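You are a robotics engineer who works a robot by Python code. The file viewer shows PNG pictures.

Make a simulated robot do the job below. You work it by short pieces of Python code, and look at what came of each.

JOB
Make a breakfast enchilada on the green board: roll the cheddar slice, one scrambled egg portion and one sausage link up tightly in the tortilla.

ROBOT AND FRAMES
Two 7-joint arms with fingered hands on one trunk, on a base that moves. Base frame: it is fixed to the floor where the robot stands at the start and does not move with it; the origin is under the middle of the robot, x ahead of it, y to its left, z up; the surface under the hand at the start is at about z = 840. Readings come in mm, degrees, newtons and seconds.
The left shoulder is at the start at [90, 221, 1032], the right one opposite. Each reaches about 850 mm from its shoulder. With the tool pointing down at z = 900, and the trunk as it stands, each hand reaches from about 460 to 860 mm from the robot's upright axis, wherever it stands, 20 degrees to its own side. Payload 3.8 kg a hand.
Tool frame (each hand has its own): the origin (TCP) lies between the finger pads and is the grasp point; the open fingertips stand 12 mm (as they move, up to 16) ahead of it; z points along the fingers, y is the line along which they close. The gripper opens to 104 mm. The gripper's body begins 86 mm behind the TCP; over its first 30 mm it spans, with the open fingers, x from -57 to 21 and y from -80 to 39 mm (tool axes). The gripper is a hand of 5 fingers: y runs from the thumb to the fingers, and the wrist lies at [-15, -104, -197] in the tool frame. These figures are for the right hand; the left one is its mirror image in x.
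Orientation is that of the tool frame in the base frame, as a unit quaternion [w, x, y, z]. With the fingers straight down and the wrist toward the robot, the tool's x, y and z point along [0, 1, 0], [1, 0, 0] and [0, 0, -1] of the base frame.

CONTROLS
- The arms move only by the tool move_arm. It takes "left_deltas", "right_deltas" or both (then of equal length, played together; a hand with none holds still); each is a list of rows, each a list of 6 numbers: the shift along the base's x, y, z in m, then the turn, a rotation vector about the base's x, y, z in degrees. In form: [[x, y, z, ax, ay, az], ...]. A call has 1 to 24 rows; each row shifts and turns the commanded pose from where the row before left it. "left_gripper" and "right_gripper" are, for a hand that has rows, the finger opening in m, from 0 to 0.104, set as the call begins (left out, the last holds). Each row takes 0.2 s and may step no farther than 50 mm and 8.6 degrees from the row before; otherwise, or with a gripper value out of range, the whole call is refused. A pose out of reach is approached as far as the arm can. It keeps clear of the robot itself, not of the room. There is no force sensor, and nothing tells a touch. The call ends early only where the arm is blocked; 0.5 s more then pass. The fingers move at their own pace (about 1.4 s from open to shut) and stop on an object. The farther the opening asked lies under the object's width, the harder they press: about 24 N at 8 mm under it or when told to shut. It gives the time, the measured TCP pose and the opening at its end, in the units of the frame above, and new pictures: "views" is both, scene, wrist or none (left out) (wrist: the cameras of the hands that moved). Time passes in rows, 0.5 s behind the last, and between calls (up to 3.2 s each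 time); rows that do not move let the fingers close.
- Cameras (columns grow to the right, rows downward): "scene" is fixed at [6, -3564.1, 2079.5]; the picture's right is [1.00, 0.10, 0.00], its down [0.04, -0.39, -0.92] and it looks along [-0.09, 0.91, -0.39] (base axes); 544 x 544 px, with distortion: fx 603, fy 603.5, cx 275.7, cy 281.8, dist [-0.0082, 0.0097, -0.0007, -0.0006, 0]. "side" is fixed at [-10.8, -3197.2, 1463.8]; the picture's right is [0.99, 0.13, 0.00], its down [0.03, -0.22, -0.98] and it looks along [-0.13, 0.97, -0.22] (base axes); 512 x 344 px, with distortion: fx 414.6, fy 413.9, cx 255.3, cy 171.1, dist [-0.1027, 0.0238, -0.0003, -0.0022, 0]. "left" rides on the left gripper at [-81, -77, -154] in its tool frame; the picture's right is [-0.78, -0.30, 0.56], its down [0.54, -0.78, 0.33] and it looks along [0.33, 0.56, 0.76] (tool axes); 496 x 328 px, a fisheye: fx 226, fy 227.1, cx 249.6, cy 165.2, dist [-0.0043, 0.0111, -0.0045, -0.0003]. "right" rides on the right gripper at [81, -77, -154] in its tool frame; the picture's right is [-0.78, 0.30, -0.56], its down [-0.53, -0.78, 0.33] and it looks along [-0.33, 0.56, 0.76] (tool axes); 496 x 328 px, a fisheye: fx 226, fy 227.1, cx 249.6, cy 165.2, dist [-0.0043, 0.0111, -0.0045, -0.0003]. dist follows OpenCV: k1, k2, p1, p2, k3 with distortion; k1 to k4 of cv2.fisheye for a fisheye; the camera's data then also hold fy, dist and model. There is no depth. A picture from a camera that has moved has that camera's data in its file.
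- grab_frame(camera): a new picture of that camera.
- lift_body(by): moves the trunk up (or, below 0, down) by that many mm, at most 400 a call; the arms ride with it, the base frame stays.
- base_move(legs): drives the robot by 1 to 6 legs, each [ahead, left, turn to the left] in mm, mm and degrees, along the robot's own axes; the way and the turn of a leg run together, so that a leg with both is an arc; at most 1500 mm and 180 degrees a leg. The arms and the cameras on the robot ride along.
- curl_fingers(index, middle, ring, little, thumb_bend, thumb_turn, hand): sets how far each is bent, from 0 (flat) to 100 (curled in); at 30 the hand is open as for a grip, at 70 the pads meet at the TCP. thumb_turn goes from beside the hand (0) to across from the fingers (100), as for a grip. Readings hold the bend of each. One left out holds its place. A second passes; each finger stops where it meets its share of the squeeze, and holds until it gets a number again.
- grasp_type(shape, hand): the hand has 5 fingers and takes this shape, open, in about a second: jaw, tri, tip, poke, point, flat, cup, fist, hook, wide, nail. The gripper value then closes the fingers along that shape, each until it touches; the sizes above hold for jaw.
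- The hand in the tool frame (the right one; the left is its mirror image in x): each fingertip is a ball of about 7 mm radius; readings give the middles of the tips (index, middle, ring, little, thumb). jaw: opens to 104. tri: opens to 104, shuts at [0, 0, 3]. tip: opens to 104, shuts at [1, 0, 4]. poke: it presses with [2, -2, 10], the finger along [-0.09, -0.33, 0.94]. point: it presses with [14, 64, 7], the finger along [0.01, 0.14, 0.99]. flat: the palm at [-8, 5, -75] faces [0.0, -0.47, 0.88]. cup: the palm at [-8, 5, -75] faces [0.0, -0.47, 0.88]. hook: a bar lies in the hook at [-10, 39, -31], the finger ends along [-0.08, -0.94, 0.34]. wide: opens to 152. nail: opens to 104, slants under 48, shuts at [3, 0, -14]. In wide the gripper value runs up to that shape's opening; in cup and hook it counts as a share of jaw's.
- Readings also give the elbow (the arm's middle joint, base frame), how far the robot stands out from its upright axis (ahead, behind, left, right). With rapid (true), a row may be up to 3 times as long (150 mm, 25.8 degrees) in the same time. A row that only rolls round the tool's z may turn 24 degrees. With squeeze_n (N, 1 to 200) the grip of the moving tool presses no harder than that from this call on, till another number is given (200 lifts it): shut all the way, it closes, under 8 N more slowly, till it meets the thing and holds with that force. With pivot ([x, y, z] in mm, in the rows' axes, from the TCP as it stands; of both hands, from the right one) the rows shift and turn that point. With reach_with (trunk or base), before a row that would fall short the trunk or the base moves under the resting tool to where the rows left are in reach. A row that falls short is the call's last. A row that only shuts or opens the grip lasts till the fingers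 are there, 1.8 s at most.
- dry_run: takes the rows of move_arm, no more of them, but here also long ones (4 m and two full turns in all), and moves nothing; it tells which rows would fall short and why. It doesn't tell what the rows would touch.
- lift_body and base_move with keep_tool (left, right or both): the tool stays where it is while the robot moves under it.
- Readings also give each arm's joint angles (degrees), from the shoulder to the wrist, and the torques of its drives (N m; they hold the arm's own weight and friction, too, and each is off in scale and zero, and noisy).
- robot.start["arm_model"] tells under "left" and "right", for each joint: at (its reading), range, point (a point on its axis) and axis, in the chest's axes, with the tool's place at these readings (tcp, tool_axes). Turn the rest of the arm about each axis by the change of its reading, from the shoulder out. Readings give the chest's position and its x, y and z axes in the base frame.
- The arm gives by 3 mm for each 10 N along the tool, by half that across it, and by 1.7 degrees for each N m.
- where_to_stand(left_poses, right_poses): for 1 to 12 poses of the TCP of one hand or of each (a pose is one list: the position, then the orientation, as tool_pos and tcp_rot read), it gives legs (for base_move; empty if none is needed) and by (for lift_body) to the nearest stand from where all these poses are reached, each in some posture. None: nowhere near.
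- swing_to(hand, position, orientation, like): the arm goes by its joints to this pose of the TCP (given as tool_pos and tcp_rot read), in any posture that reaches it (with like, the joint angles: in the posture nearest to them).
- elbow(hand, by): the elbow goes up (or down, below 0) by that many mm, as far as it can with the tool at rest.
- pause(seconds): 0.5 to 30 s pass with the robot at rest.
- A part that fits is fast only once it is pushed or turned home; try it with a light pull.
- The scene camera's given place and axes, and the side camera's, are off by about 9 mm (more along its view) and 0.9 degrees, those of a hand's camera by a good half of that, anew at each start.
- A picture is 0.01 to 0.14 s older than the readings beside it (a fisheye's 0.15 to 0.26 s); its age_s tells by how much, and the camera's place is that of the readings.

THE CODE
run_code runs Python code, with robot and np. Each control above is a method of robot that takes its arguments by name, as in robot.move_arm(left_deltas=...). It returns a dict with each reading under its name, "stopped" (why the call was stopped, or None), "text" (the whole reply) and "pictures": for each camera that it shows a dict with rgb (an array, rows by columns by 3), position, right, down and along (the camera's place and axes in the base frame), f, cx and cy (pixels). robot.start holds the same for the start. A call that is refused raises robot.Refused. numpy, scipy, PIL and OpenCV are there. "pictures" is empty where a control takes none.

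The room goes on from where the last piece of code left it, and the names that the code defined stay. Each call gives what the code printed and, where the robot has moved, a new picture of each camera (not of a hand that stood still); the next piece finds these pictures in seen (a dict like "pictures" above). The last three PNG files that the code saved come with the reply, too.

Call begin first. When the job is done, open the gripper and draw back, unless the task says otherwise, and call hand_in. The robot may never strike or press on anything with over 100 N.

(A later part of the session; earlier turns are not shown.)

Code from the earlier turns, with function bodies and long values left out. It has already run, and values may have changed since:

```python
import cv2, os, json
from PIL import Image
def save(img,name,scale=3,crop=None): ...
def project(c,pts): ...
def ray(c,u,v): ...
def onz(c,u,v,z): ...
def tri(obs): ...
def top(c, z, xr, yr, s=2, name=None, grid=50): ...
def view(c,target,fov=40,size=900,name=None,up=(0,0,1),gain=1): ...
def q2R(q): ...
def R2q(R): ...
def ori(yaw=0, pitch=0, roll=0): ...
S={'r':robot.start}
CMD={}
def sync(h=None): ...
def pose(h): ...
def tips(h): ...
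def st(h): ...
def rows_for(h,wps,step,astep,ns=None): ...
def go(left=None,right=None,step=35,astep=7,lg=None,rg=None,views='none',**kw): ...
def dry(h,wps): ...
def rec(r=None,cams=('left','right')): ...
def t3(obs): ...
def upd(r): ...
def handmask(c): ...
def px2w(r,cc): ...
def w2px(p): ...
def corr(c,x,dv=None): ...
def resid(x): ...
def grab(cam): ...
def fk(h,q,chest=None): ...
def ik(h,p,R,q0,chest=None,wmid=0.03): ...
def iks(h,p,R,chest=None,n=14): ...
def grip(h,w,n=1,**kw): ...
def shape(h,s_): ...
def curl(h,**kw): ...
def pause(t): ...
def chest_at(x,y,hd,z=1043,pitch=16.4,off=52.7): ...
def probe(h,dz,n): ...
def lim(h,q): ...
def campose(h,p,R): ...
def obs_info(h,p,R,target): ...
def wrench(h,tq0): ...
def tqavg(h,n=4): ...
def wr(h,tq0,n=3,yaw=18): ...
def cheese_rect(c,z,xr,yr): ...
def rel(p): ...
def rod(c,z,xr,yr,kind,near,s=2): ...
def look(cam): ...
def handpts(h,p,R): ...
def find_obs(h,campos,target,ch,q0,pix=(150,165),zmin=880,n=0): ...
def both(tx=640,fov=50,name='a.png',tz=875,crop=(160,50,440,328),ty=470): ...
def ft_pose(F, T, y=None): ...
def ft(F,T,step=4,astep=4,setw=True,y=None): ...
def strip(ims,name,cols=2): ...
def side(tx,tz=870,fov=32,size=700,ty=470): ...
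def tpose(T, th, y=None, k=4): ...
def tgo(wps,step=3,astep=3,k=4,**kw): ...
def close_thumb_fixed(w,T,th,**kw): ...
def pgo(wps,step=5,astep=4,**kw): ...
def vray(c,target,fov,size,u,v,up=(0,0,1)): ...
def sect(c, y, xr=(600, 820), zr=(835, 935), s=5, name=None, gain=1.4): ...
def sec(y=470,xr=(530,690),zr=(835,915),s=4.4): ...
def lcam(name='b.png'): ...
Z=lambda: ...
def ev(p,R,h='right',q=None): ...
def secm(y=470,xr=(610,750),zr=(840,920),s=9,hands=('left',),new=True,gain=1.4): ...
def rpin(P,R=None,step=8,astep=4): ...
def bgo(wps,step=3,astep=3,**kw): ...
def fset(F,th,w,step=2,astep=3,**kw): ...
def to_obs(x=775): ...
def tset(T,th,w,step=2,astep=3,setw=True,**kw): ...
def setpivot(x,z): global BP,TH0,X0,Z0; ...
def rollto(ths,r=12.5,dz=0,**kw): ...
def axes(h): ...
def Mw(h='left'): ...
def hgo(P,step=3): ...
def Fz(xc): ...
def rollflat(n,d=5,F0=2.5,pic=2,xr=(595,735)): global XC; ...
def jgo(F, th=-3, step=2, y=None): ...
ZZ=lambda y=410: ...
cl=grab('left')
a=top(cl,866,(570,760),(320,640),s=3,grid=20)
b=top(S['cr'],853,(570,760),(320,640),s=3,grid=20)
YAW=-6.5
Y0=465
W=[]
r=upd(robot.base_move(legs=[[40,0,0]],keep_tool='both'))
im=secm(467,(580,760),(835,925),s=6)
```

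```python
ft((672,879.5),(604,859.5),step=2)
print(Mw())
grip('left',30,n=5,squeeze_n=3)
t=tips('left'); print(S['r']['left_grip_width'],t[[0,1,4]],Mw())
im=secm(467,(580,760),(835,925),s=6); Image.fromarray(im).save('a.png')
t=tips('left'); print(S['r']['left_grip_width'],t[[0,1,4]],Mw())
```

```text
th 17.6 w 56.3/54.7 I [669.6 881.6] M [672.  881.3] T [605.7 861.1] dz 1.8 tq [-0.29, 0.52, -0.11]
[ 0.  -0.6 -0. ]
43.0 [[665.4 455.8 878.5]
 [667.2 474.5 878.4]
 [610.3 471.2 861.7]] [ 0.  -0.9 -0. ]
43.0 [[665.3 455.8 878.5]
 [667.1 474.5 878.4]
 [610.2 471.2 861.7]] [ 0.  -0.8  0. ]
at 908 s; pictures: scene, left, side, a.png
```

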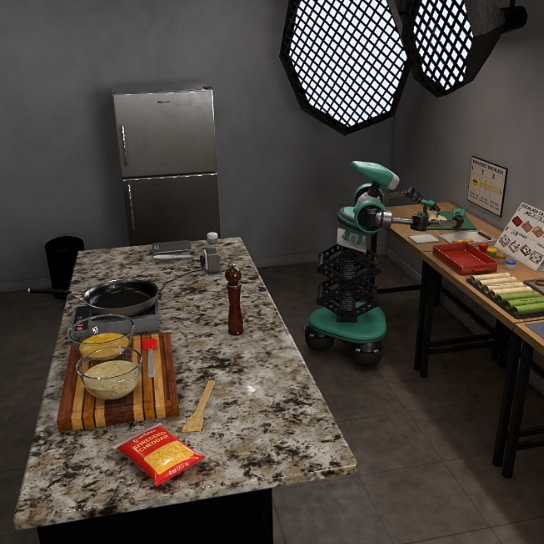

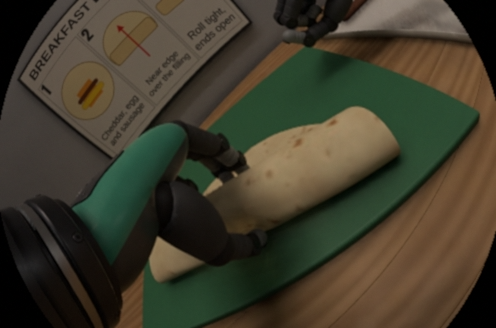

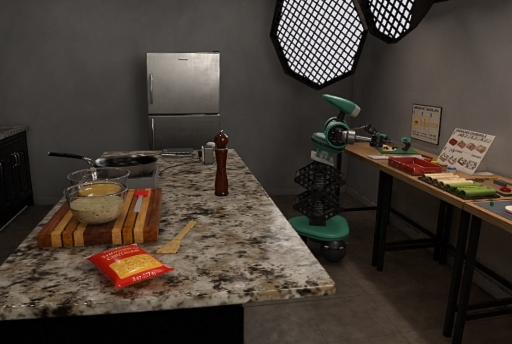

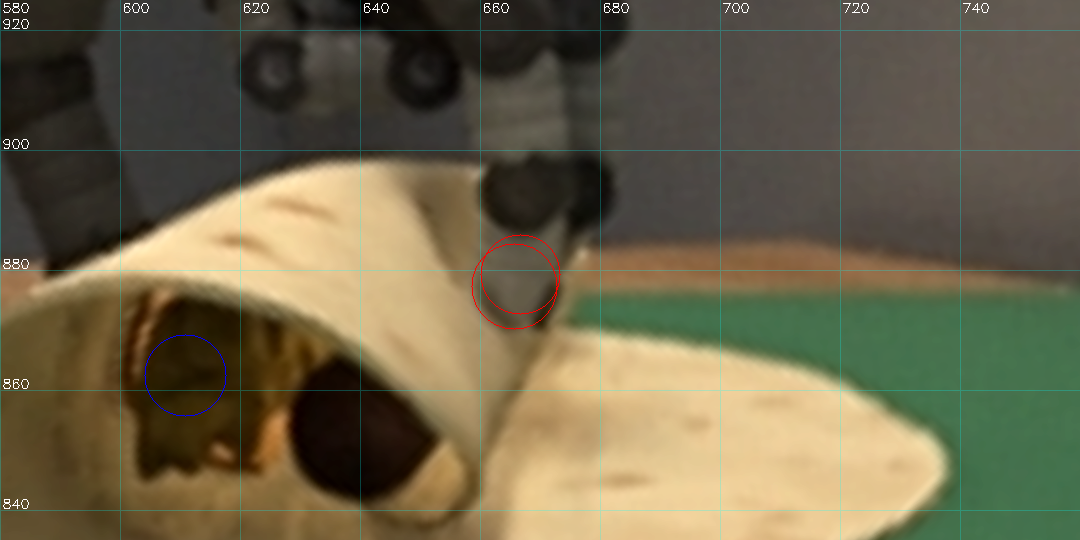

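```python
st('left')
setpivot(651,863)
ims=[]
for th in [6,-6,-18]:
    rollto([th],r=13)
    ims.append(secm(467,(580,760),(835,925),s=4)); print(Mw())
strip(ims,'a.png',2)
```

```text
left pos [637.8 468.5 873.5] err [ 0.6 -0.5  0.9] rerr [-0.2  0.   0.1] w 43.0 bend [53.0, 53.0, 98.0, 100.0, 52.0, 100.0]
[-2.4 10.6 13.4] 17.60215131829951
w 42.8 I [669.8 874.6] M [671.7 874.6] T [612.6 869.5] err [-0.1  0.1  0.3] tq [-0.57, 0.57, -0.14] q2 89.3
[ 0.1 -0.6 -0. ]
w 42.5 I [674.6 869.8] M [675.7 870. ] T [617.  877.3] err [-0.8 -0.8 -0.5] tq [-0.49, 0.44, -0.08] q2 107.7
[ 0.2 -0.7  0.1]
w 42.5 I [678.4 865.7] M [679.5 866.1] T [625.  885.2] err [-0.9  0.3 -0.4] tq [-0.36, 0.26, -0.08] q2 120.1
[ 0.2 -0.5 -0.1]
at 913 s; pictures: scene, left, side, a.png
```

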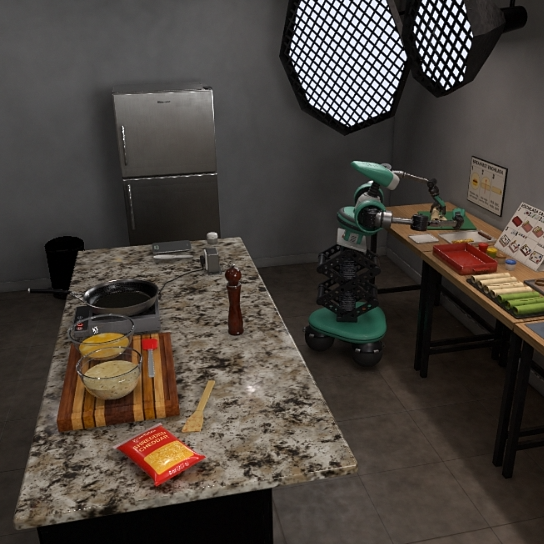

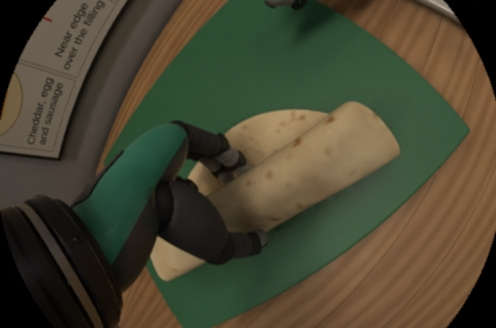

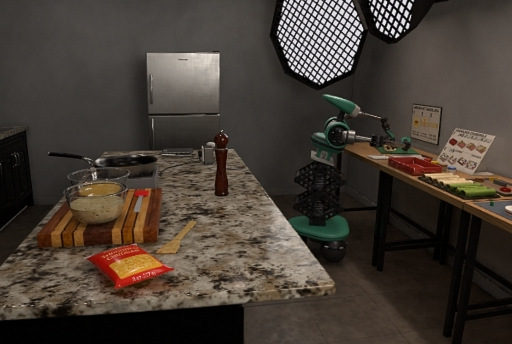

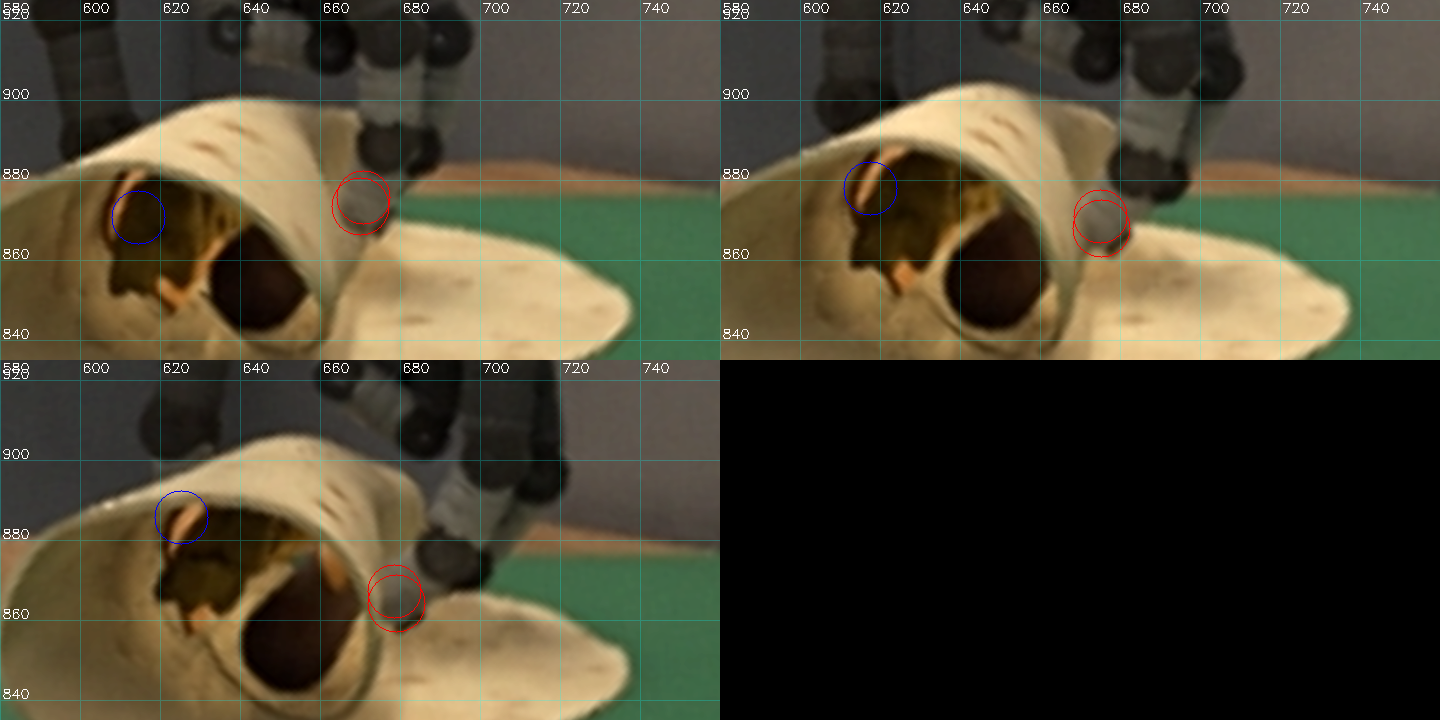

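```python
ims=[]
for th,dz in [(-28,0),(-37,0.7)]:
    rollto([th],r=13,dz=dz)
    ims.append(secm(467,(580,760),(835,925),s=6)); print(Mw())
strip(ims,'a.png',1)
```

```text
w 42.5 I [682.2 863.4] M [683.4 863.8] T [633.1 892. ] err [0.5 0.4 0.9] tq [-0.32, 0.23, -0.07] q2 128.5
[ 0.1 -0.2 -0.1]
w 42.7 I [682.2 861.1] M [685.1 862.2] T [638.4 898.1] err [ 0.5 -0.   1.2] tq [-0.17, 0.15, -0.05] q2 136.0
[ 0.1 -0.2 -0.2]
at 918 s; pictures: scene, left, side, a.png
```

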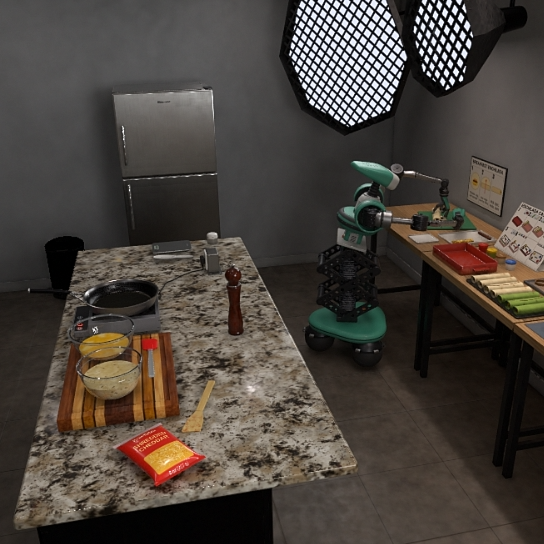

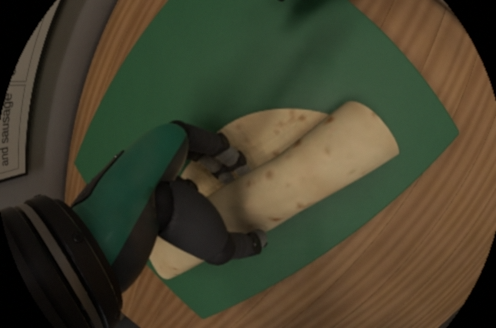

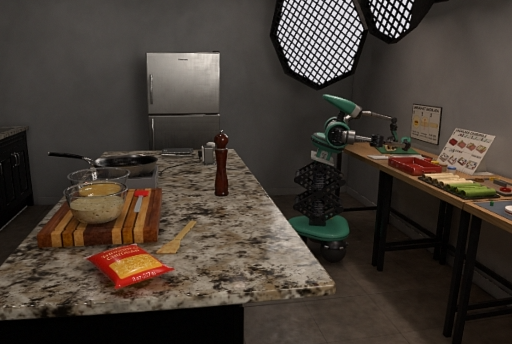

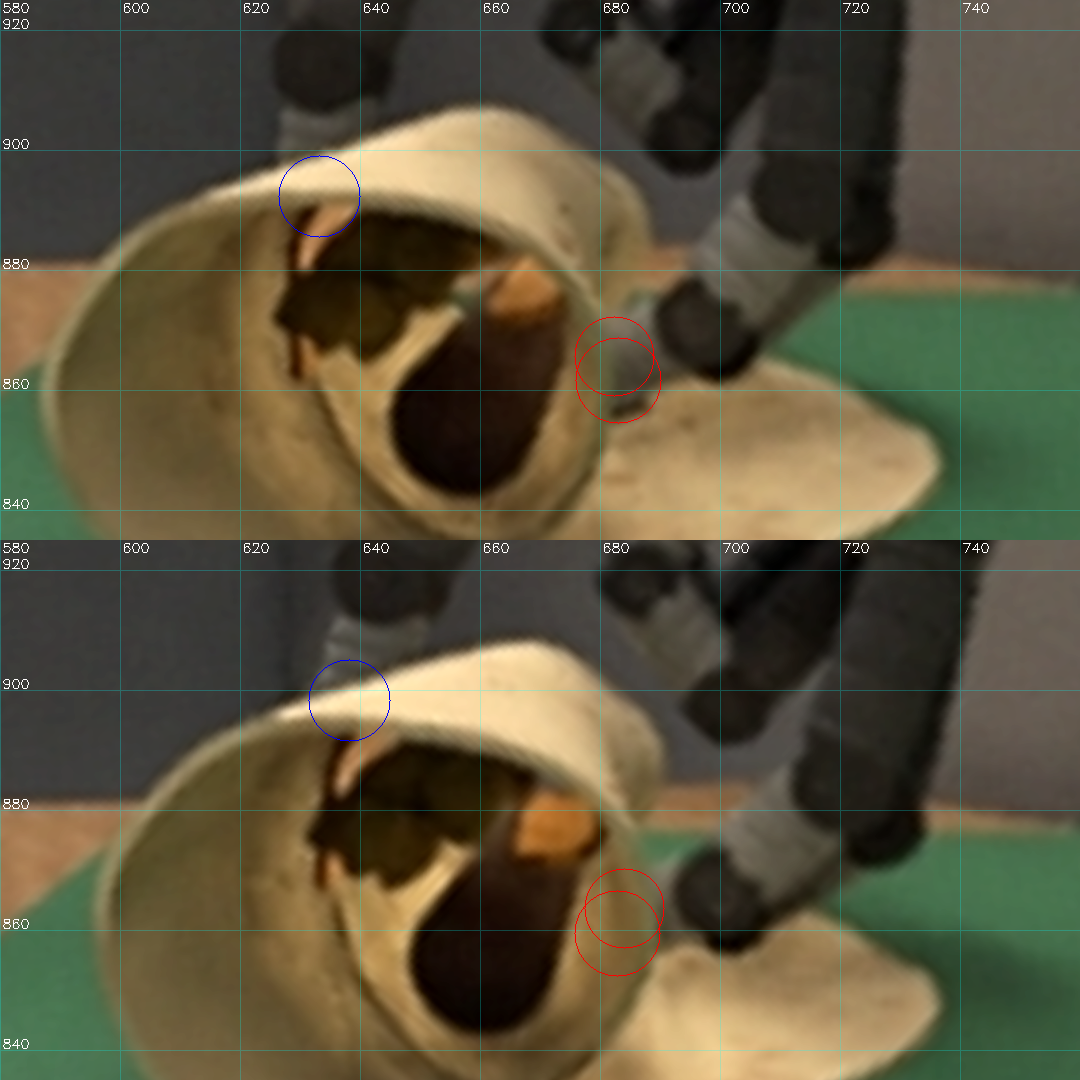

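```python
def thumb_to(T,th,lg=None,dy=0.0,step=2,comp=True,y=None):
    f=np.array(S['r']['left_fingertips'][4],float); f[1]+=dy
    e=pose('left')[0]-CMD['left'][0] if comp else np.zeros(3)
    e=np.clip(e,-1.5,1.5)
    R=ori(YAW,th); yy=tips('left')[4][1] if y is None else y
    go(left=(np.array([T[0],yy,T[1]])-R.apply(f)-e,R),lg=lg,step=step,astep=2)
    t=tips('left'); print('w %.1f'%S['r']['left_grip_width'],'I',t[0][[0,2]],'M',t[1][[0,2]],'T',t[4],'err',np.round(pose('left')[0]-CMD['left'][0],1),'M',np.round(Mw(),2).tolist())
print(tips('left')[4],S['r']['left_fingertips'][4])
yT=tips('left')[4][1]
ims=[]
thumb_to((647,901.6),-35,lg=39,dy=1.8,y=yT-1)
ims.append(secm(467,(580,760),(835,925),s=6))
thumb_to((656,904.0),-33,y=yT-2)
ims.append(secm(467,(580,760),(835,925),s=6))
strip(ims,'a.png',1)
```

```text
[638.1 470.2 898.2] [-0.2, -30.1, 2.6]
w 41.2 I [690.1 866.1] M [692.9 867.3] T [647.6 468.2 898.8] err [-0.5 -1.1  0. ] M [0.06, -0.24, -0.14]
w 35.1 I [696.3 874.9] M [699.9 874.2] T [655.9 467.9 903.2] err [-0.6 -0.8  0.4] M [0.09, -0.32, -0.1]
at 927 s; pictures: scene, left, side, a.png
```

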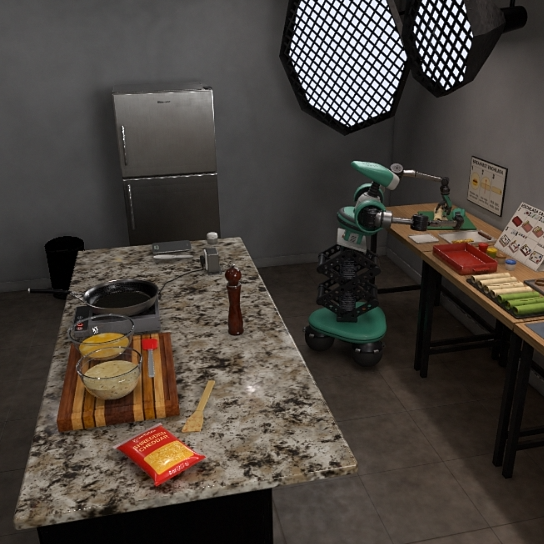

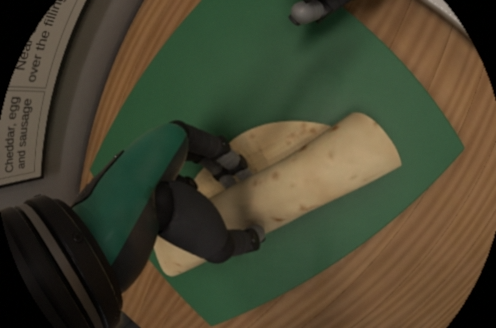

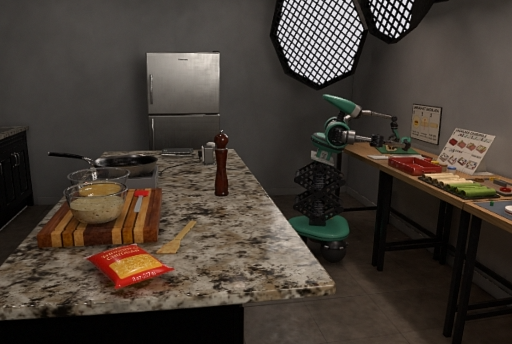

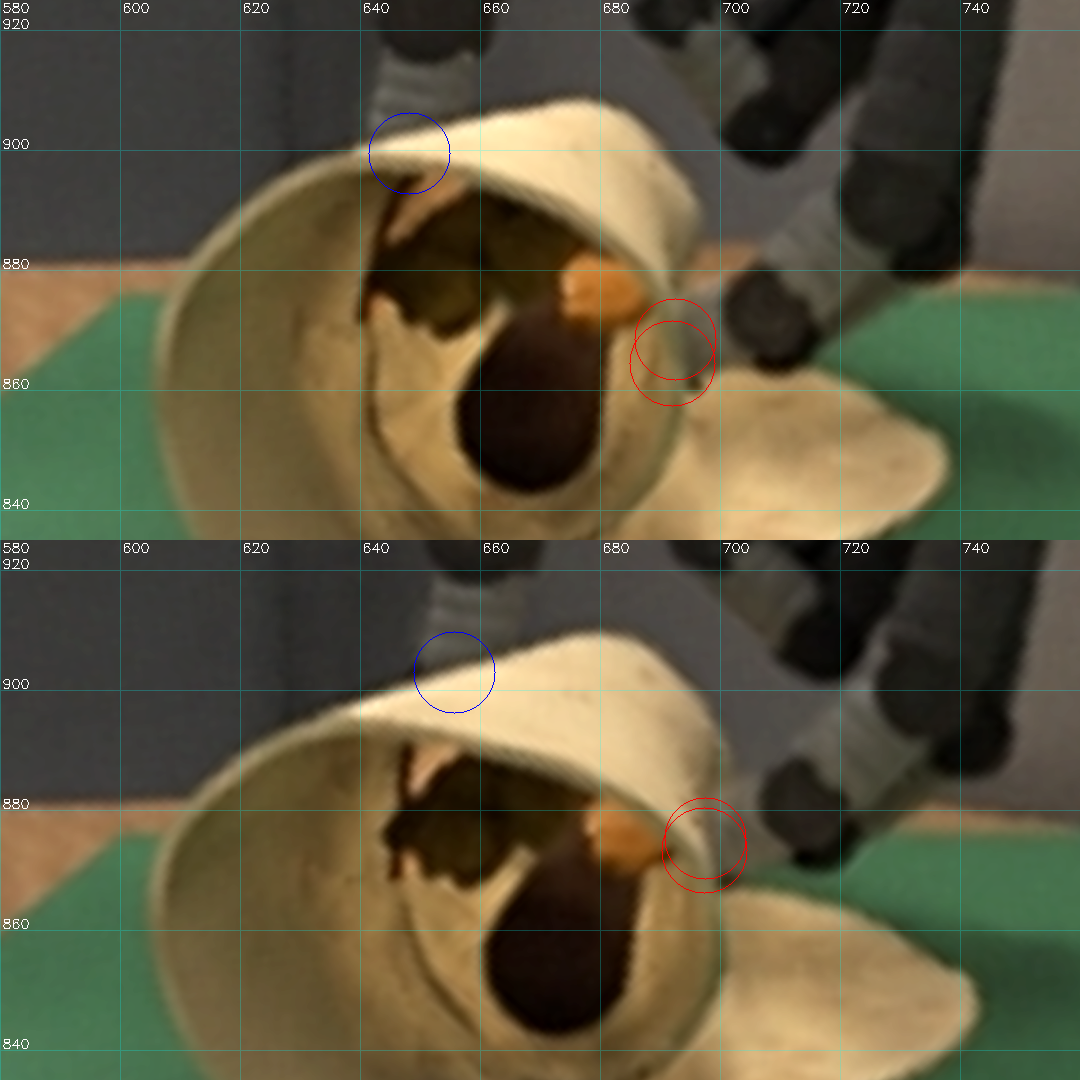

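```python
pause(1.0)
print(S['r']['left_grip_width'],S['r']['left_bend'],S['r']['left_fingertips']); print(tips('left'))
cl=grab('left'); im=np.array(cl['rgb'])[80:300,130:430]
Image.fromarray(cv2.resize(np.clip(im*1.5,0,255).astype(np.uint8),None,fx=4,fy=4,interpolation=cv2.INTER_CUBIC)).save('b.png')
im=secm(467,(610,760),(835,935),s=8,gain=1.6); Image.fromarray(im).save('a.png')
print(Mw())
```

```text
35.4 [56.0, 56.0, 96.0, 97.0, 56.0, 100.0] [[-8.4, 24.3, 4.4], [8.4, 25.0, 4.2], [25.3, -5.7, -57.1], [36.7, -8.0, -63.0], [0.1, -25.6, 2.6]]
[[695.8 455.8 874.6]
 [698.4 472.4 874.4]
 [707.9 488.2 942.6]
 [710.5 499.4 948.8]
 [656.2 468.7 903.4]]
[ 0.1 -0.3 -0. ]
at 929 s; pictures: scene, side, b.png, a.png
```

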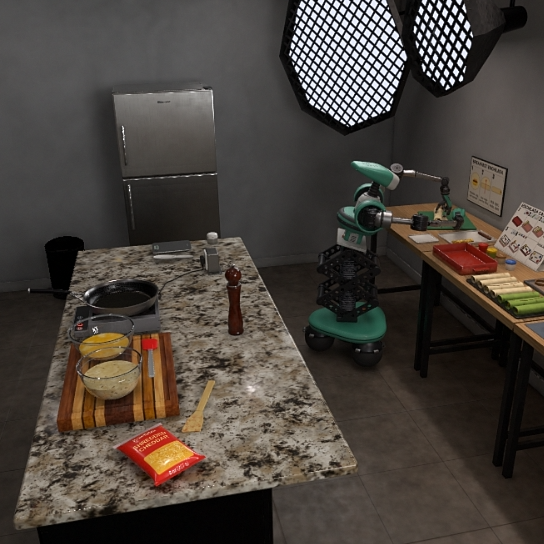

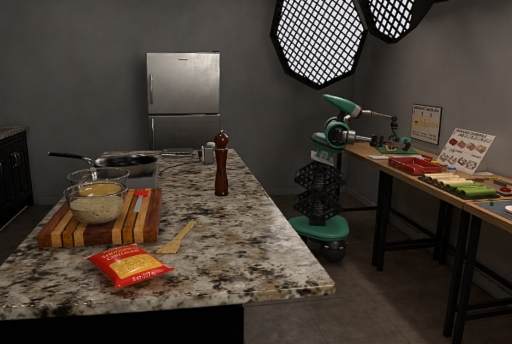

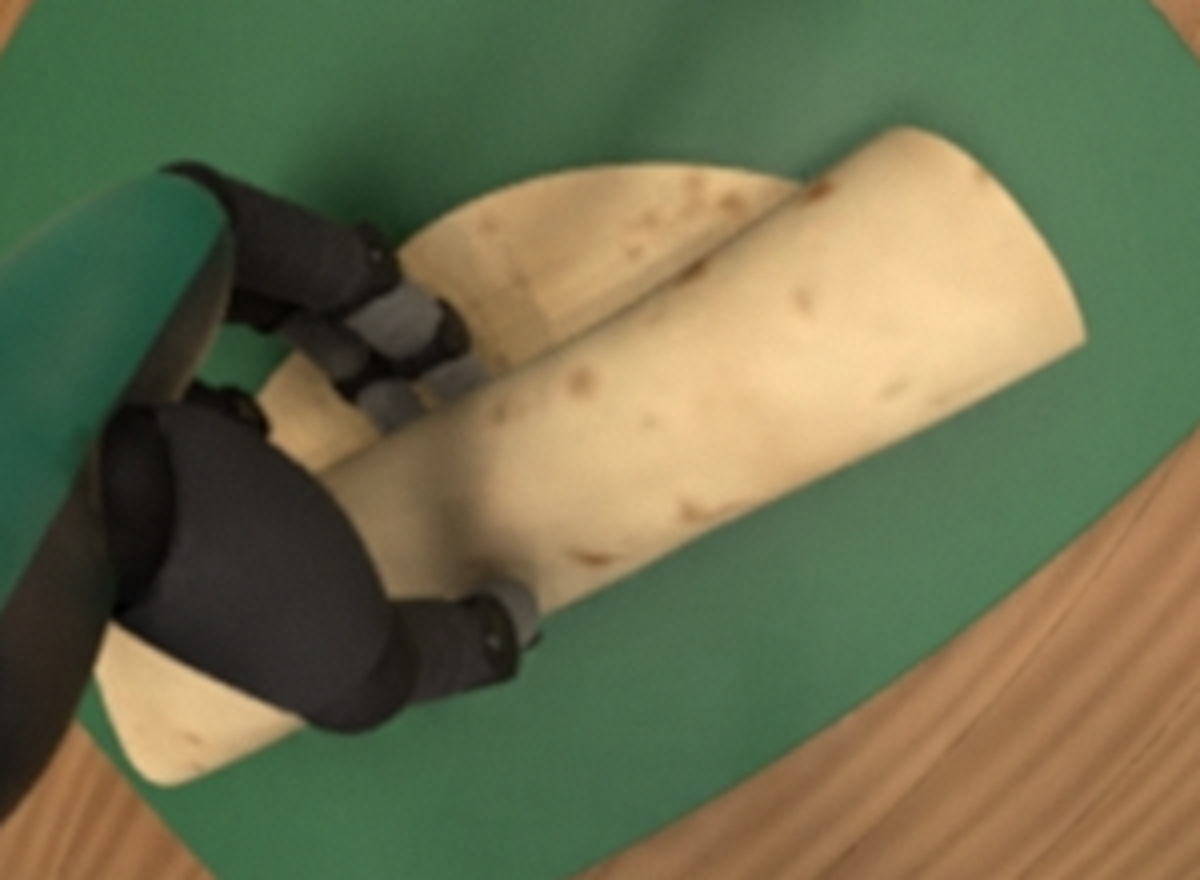

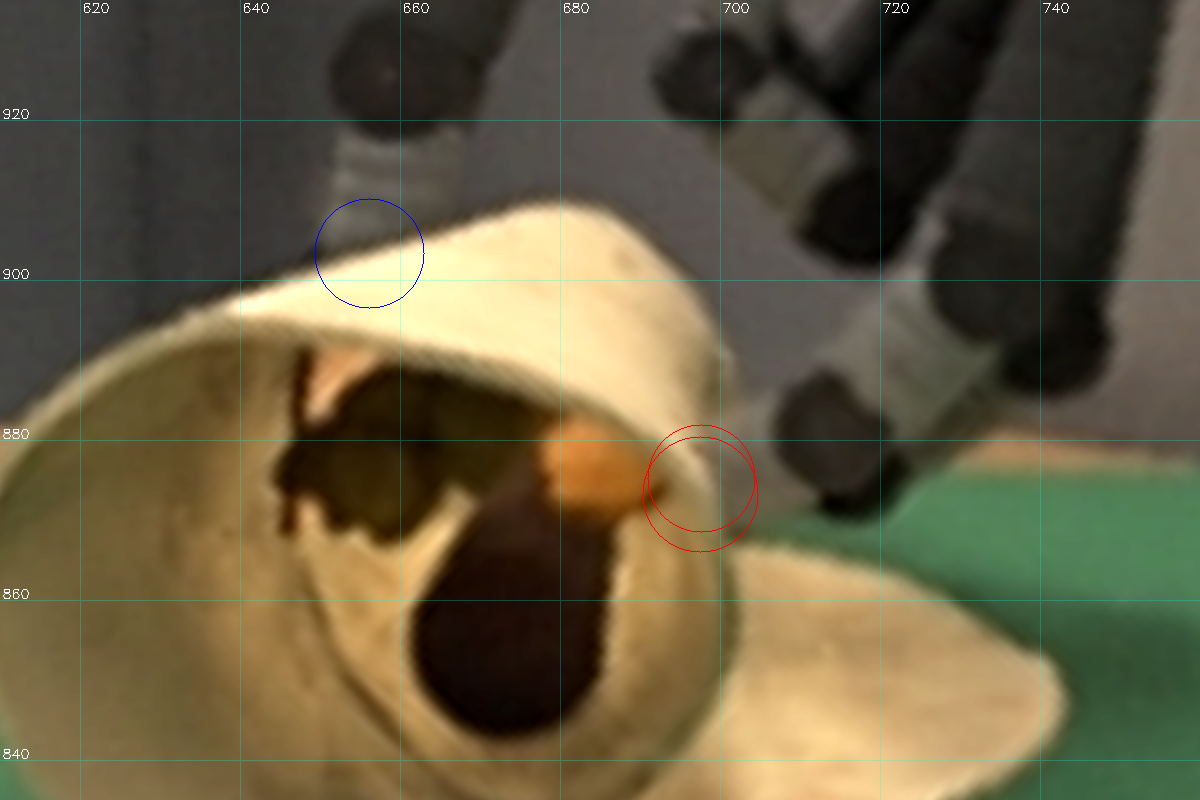

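```python
curl('left',index=46,middle=46)
print(S['r']['left_grip_width'],S['r']['left_bend'],S['r']['left_fingertips']); print(tips('left'))
im=secm(467,(610,760),(835,935),s=8,gain=1.6); Image.fromarray(im).save('a.png')
```

```text
44.3 [49.0, 51.0, 96.0, 97.0, 56.0, 100.0] [[-6.4, 33.9, 3.9], [11.0, 31.4, 3.6], [25.3, -5.7, -57.1], [36.7, -8.0, -63.0], [0.1, -25.6, 2.6]]
[[704.3 456.7 870. ]
 [704.4 474.2 871.7]
 [707.9 488.  942.9]
 [710.5 499.2 949.1]
 [656.2 468.6 903.6]]
at 932 s; pictures: scene, left, side, a.png
```

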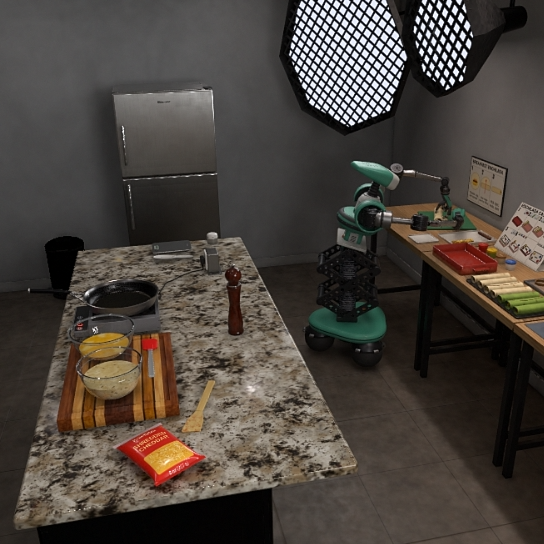

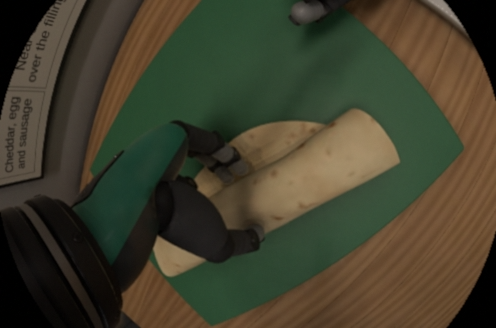

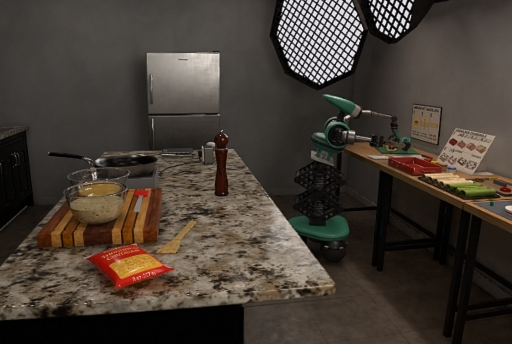

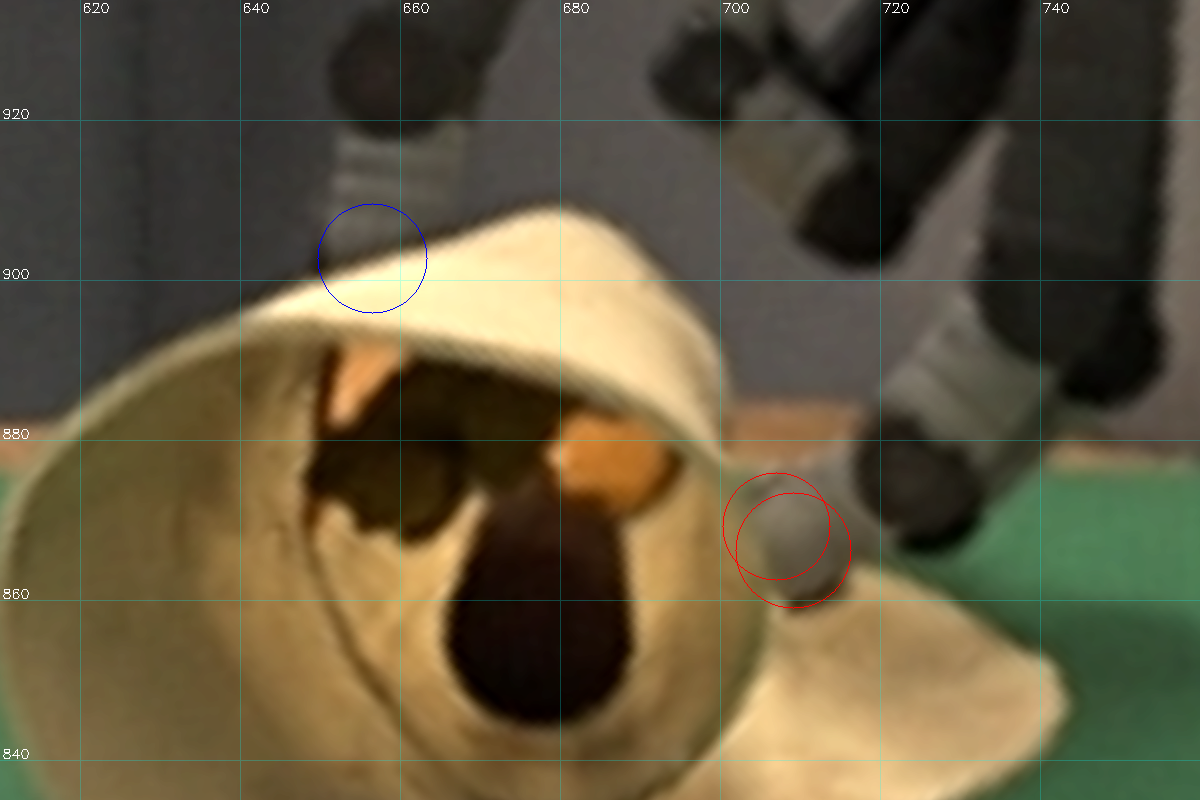

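```python
YAW=-5.5
ims=[]
thumb_to((662,904.5),-29,y=468)
ims.append(secm(467,(610,760),(835,935),s=5,gain=1.6))
thumb_to((668,905.2),-25,y=467.5)
ims.append(secm(467,(610,760),(835,935),s=5,gain=1.6))
strip(ims,'a.png',2)
```

```text
w 47.7 I [715.2 874.1] M [717.7 873.5] T [662.1 467.3 906.4] err [-0.8 -1.   0.9] M [0.04, -0.32, -0.13]
w 48.5 I [724.6 878.1] M [727.  877.7] T [667.8 466.8 905.3] err [ 0.4 -1.1  2. ] M [0.31, -0.61, -0.06]
at 938 s; pictures: scene, left, side, a.png
```

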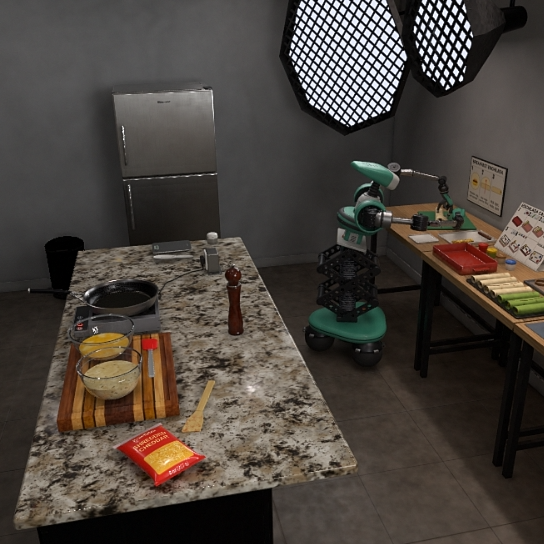

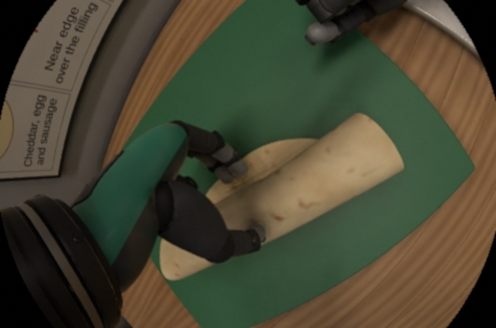

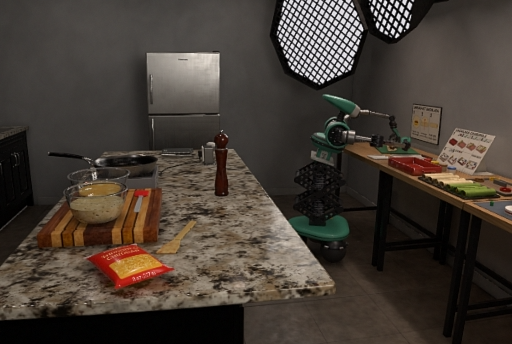

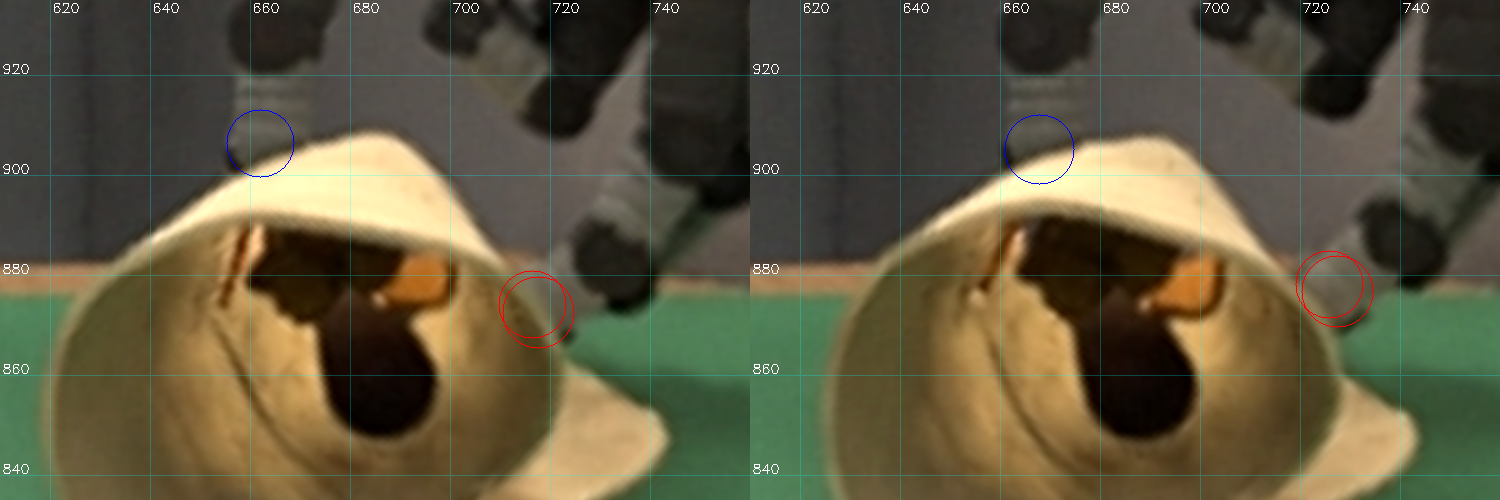

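```python
ims=[]
for P,th in [((675,905.6),-22),((682,905.5),-20)]:
    thumb_to(P,th,y=467)
    ims.append(secm(467,(620,770),(835,935),s=5,gain=1.6))
strip(ims,'a.png',2)
```

```text
w 49.1 I [733.6 880.9] M [736.1 880.5] T [675.6 466.6 905.2] err [ 1.1 -1.7  1. ] M [0.31, -0.53, -0.08]
w 48.7 I [740.1 882.5] M [742.6 882.1] T [681.3 467.7 904.7] err [ 0.4 -0.8  0.1] M [0.22, -0.54, -0.01]
at 942 s; pictures: scene, left, side, a.png
```

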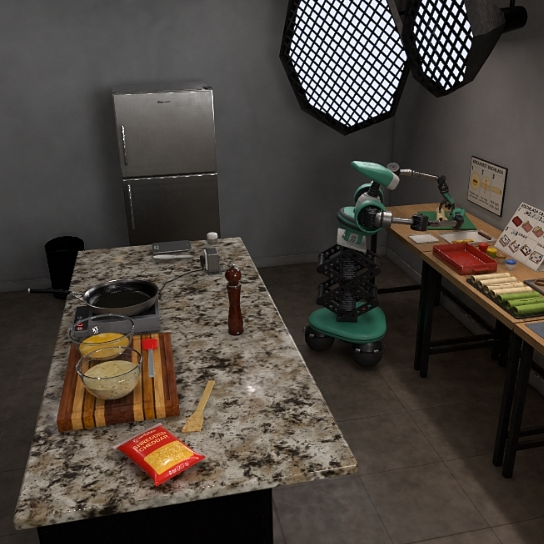

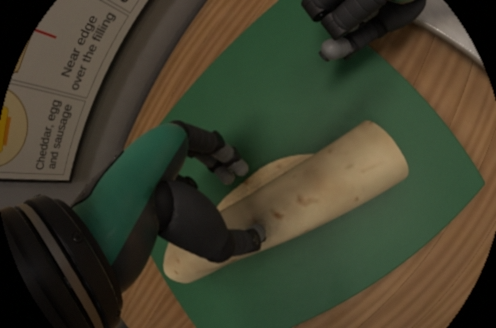

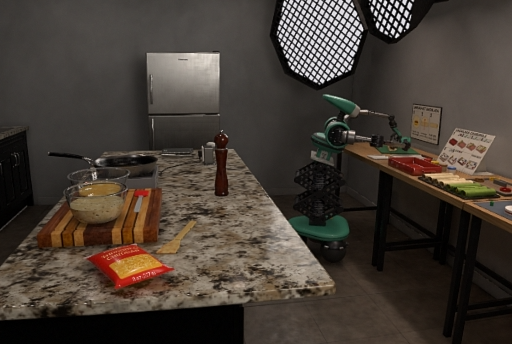

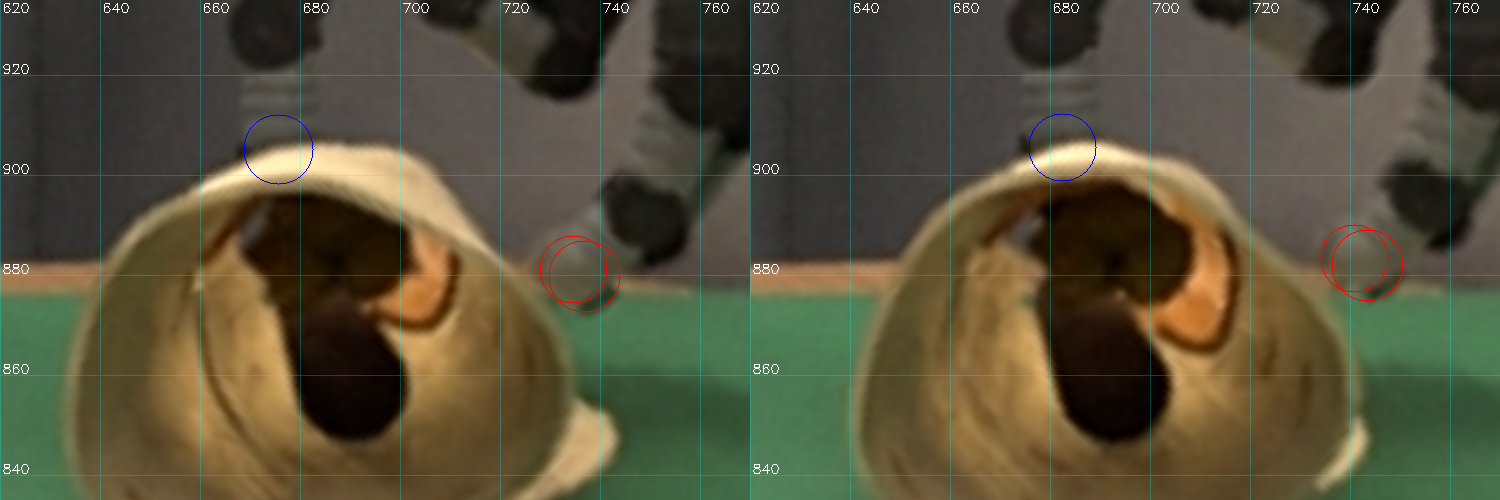

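```python
dry('right',(np.array([830,335,906.]),ori(78,55,-15)))
go(right=(np.array([830,335,906.]),ori(78,55,-15)),step=10); print(S['r']['right_elbow'])
ims=[secm(467,(630,780),(835,935),s=5,gain=1.6)]
for P,th in [((688,904.6),-18),((695,903.2),-17)]:
    thumb_to(P,th,y=467)
    ims.append(secm(467,(630,780),(835,935),s=5,gain=1.6))
strip(ims,'a.png',2); print(S['cr']['position'])
```

```text
right hand would fall short: row 1 (row 1: the arm is stretched; short by 26.0 mm and 0.0 degrees; the last pose is in reach with the trunk moved by -50.0 mm; with reach_with the robot looks for a place from which the rows are in reach)
right fingertips at the last pose, as now bent (base frame): [[807.0, 288.0, 932.0], [822.0, 285.0, 934.0], [835.0, 276.0, 938.0], [845.0, 270.0, 944.0], [803.0, 335.0, 925.0]]
STOPPED: right hand out of reach, approached as far as the arm can: row 4 (row 4: the arm is stretched; short by 9.0 mm and 0.0 degrees)
time_s: 942.7
left_tool_pos: [707.4, 465.6, 899.5]
left_tcp_rot: [-0.129, 0.729, 0.662, -0.117]
left_grip_width: 48.3
left_shape: fingers
left_bend: [46.0, 46.0, 96.0, 97.0, 56.0, 100.0]
left_fingertips: [[-5.6, 37.6, 4.1], [10.8, 38.6, 4.1], [25.3, -5.7, -57.1], [36.7, -8.0, -63.0], [0.2, -25.1, 3.1]]
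left_joint angles: [-29.1, 131.5, 37.6, 80.1, 116.8, -64.1, 12.0]
left_joint torques: [10.25, 7.07, 9.79, -3.38, -0.34, 0.39, -0.15]
left_elbow: [357.7, 550.2, 1158.8]
right_tool_pos: [804.2, 335.1, 904.5]
right_tcp_rot: [0.162, 0.032, 0.881, 0.444]
right_grip_width: 0.0
right_shape: fist
right_
[461.5, 0.1, 984.7]
w 49.0 I [746.6 885.5] M [749.1 885.1] T [687.2 466.9 906.6] err [ 0.9 -1.   1.6] M [0.23, -0.53, -0.06]
w 51.8 I [754.4 886.7] M [756.9 886.3] T [691.6 466.2 907.3] err [ 0.6 -2.1  5. ] M [0.19, -0.62, -0.07]
[680.3 185.2 910.9]
at 947 s; pictures: scene, right, left, side, a.png
```

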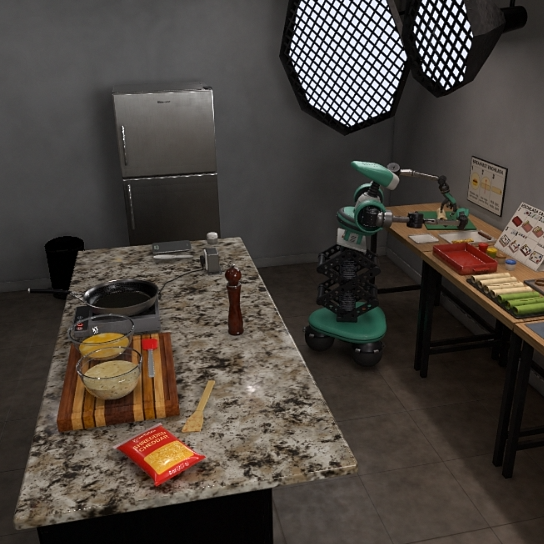

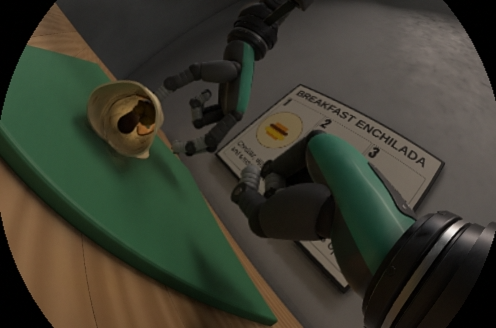

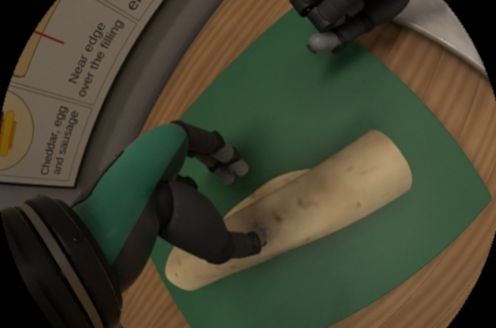

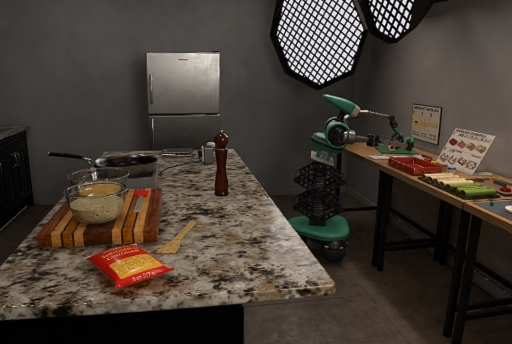

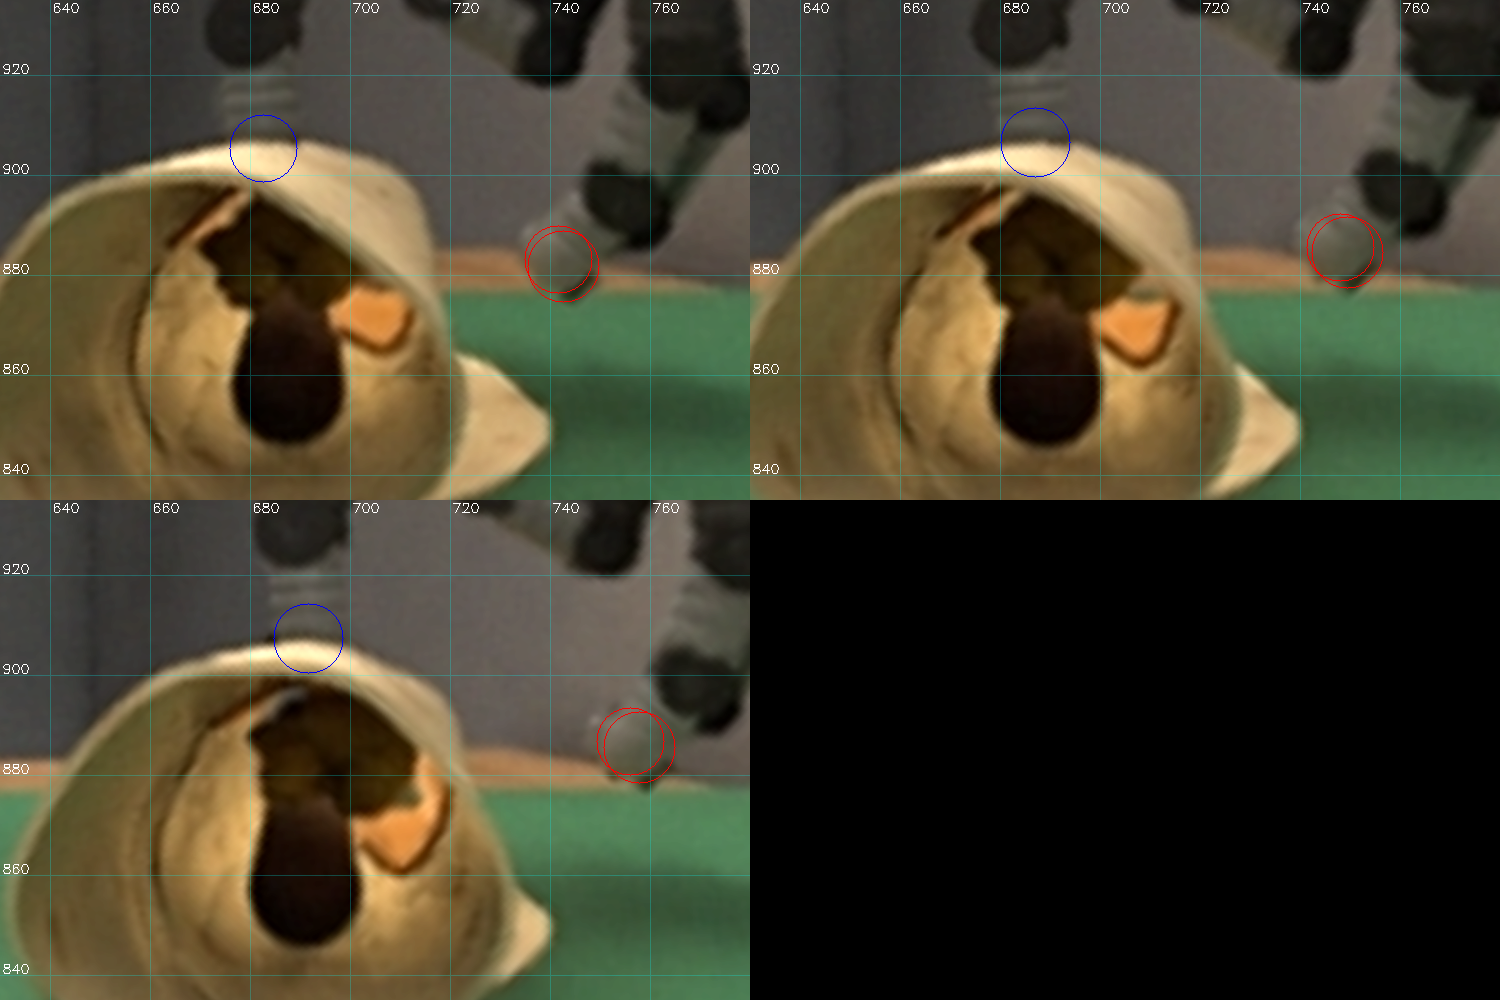

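```python
ims=[]
thumb_to((698,907.3),-17,y=466.5)
ims.append(secm(467,(630,780),(835,935),s=5,gain=1.6))
thumb_to((705,906.0),-17,y=466.5)
ims.append(secm(467,(630,780),(835,935),s=5,gain=1.6))
strip(ims,'a.png',2)
```

```text
w 49.1 I [761.2 887.9] M [763.7 887.5] T [701.3 466.3 907.9] err [ 1.  -0.2  2.6] M [0.25, -0.47, -0.03]
w 48.0 I [764.4 888.4] M [766.9 888. ] T [705.8 466.2 908. ] err [ 0.4 -0.9  3.8] M [0.21, -0.37, -0.09]
at 950 s; pictures: scene, left, side, a.png
```

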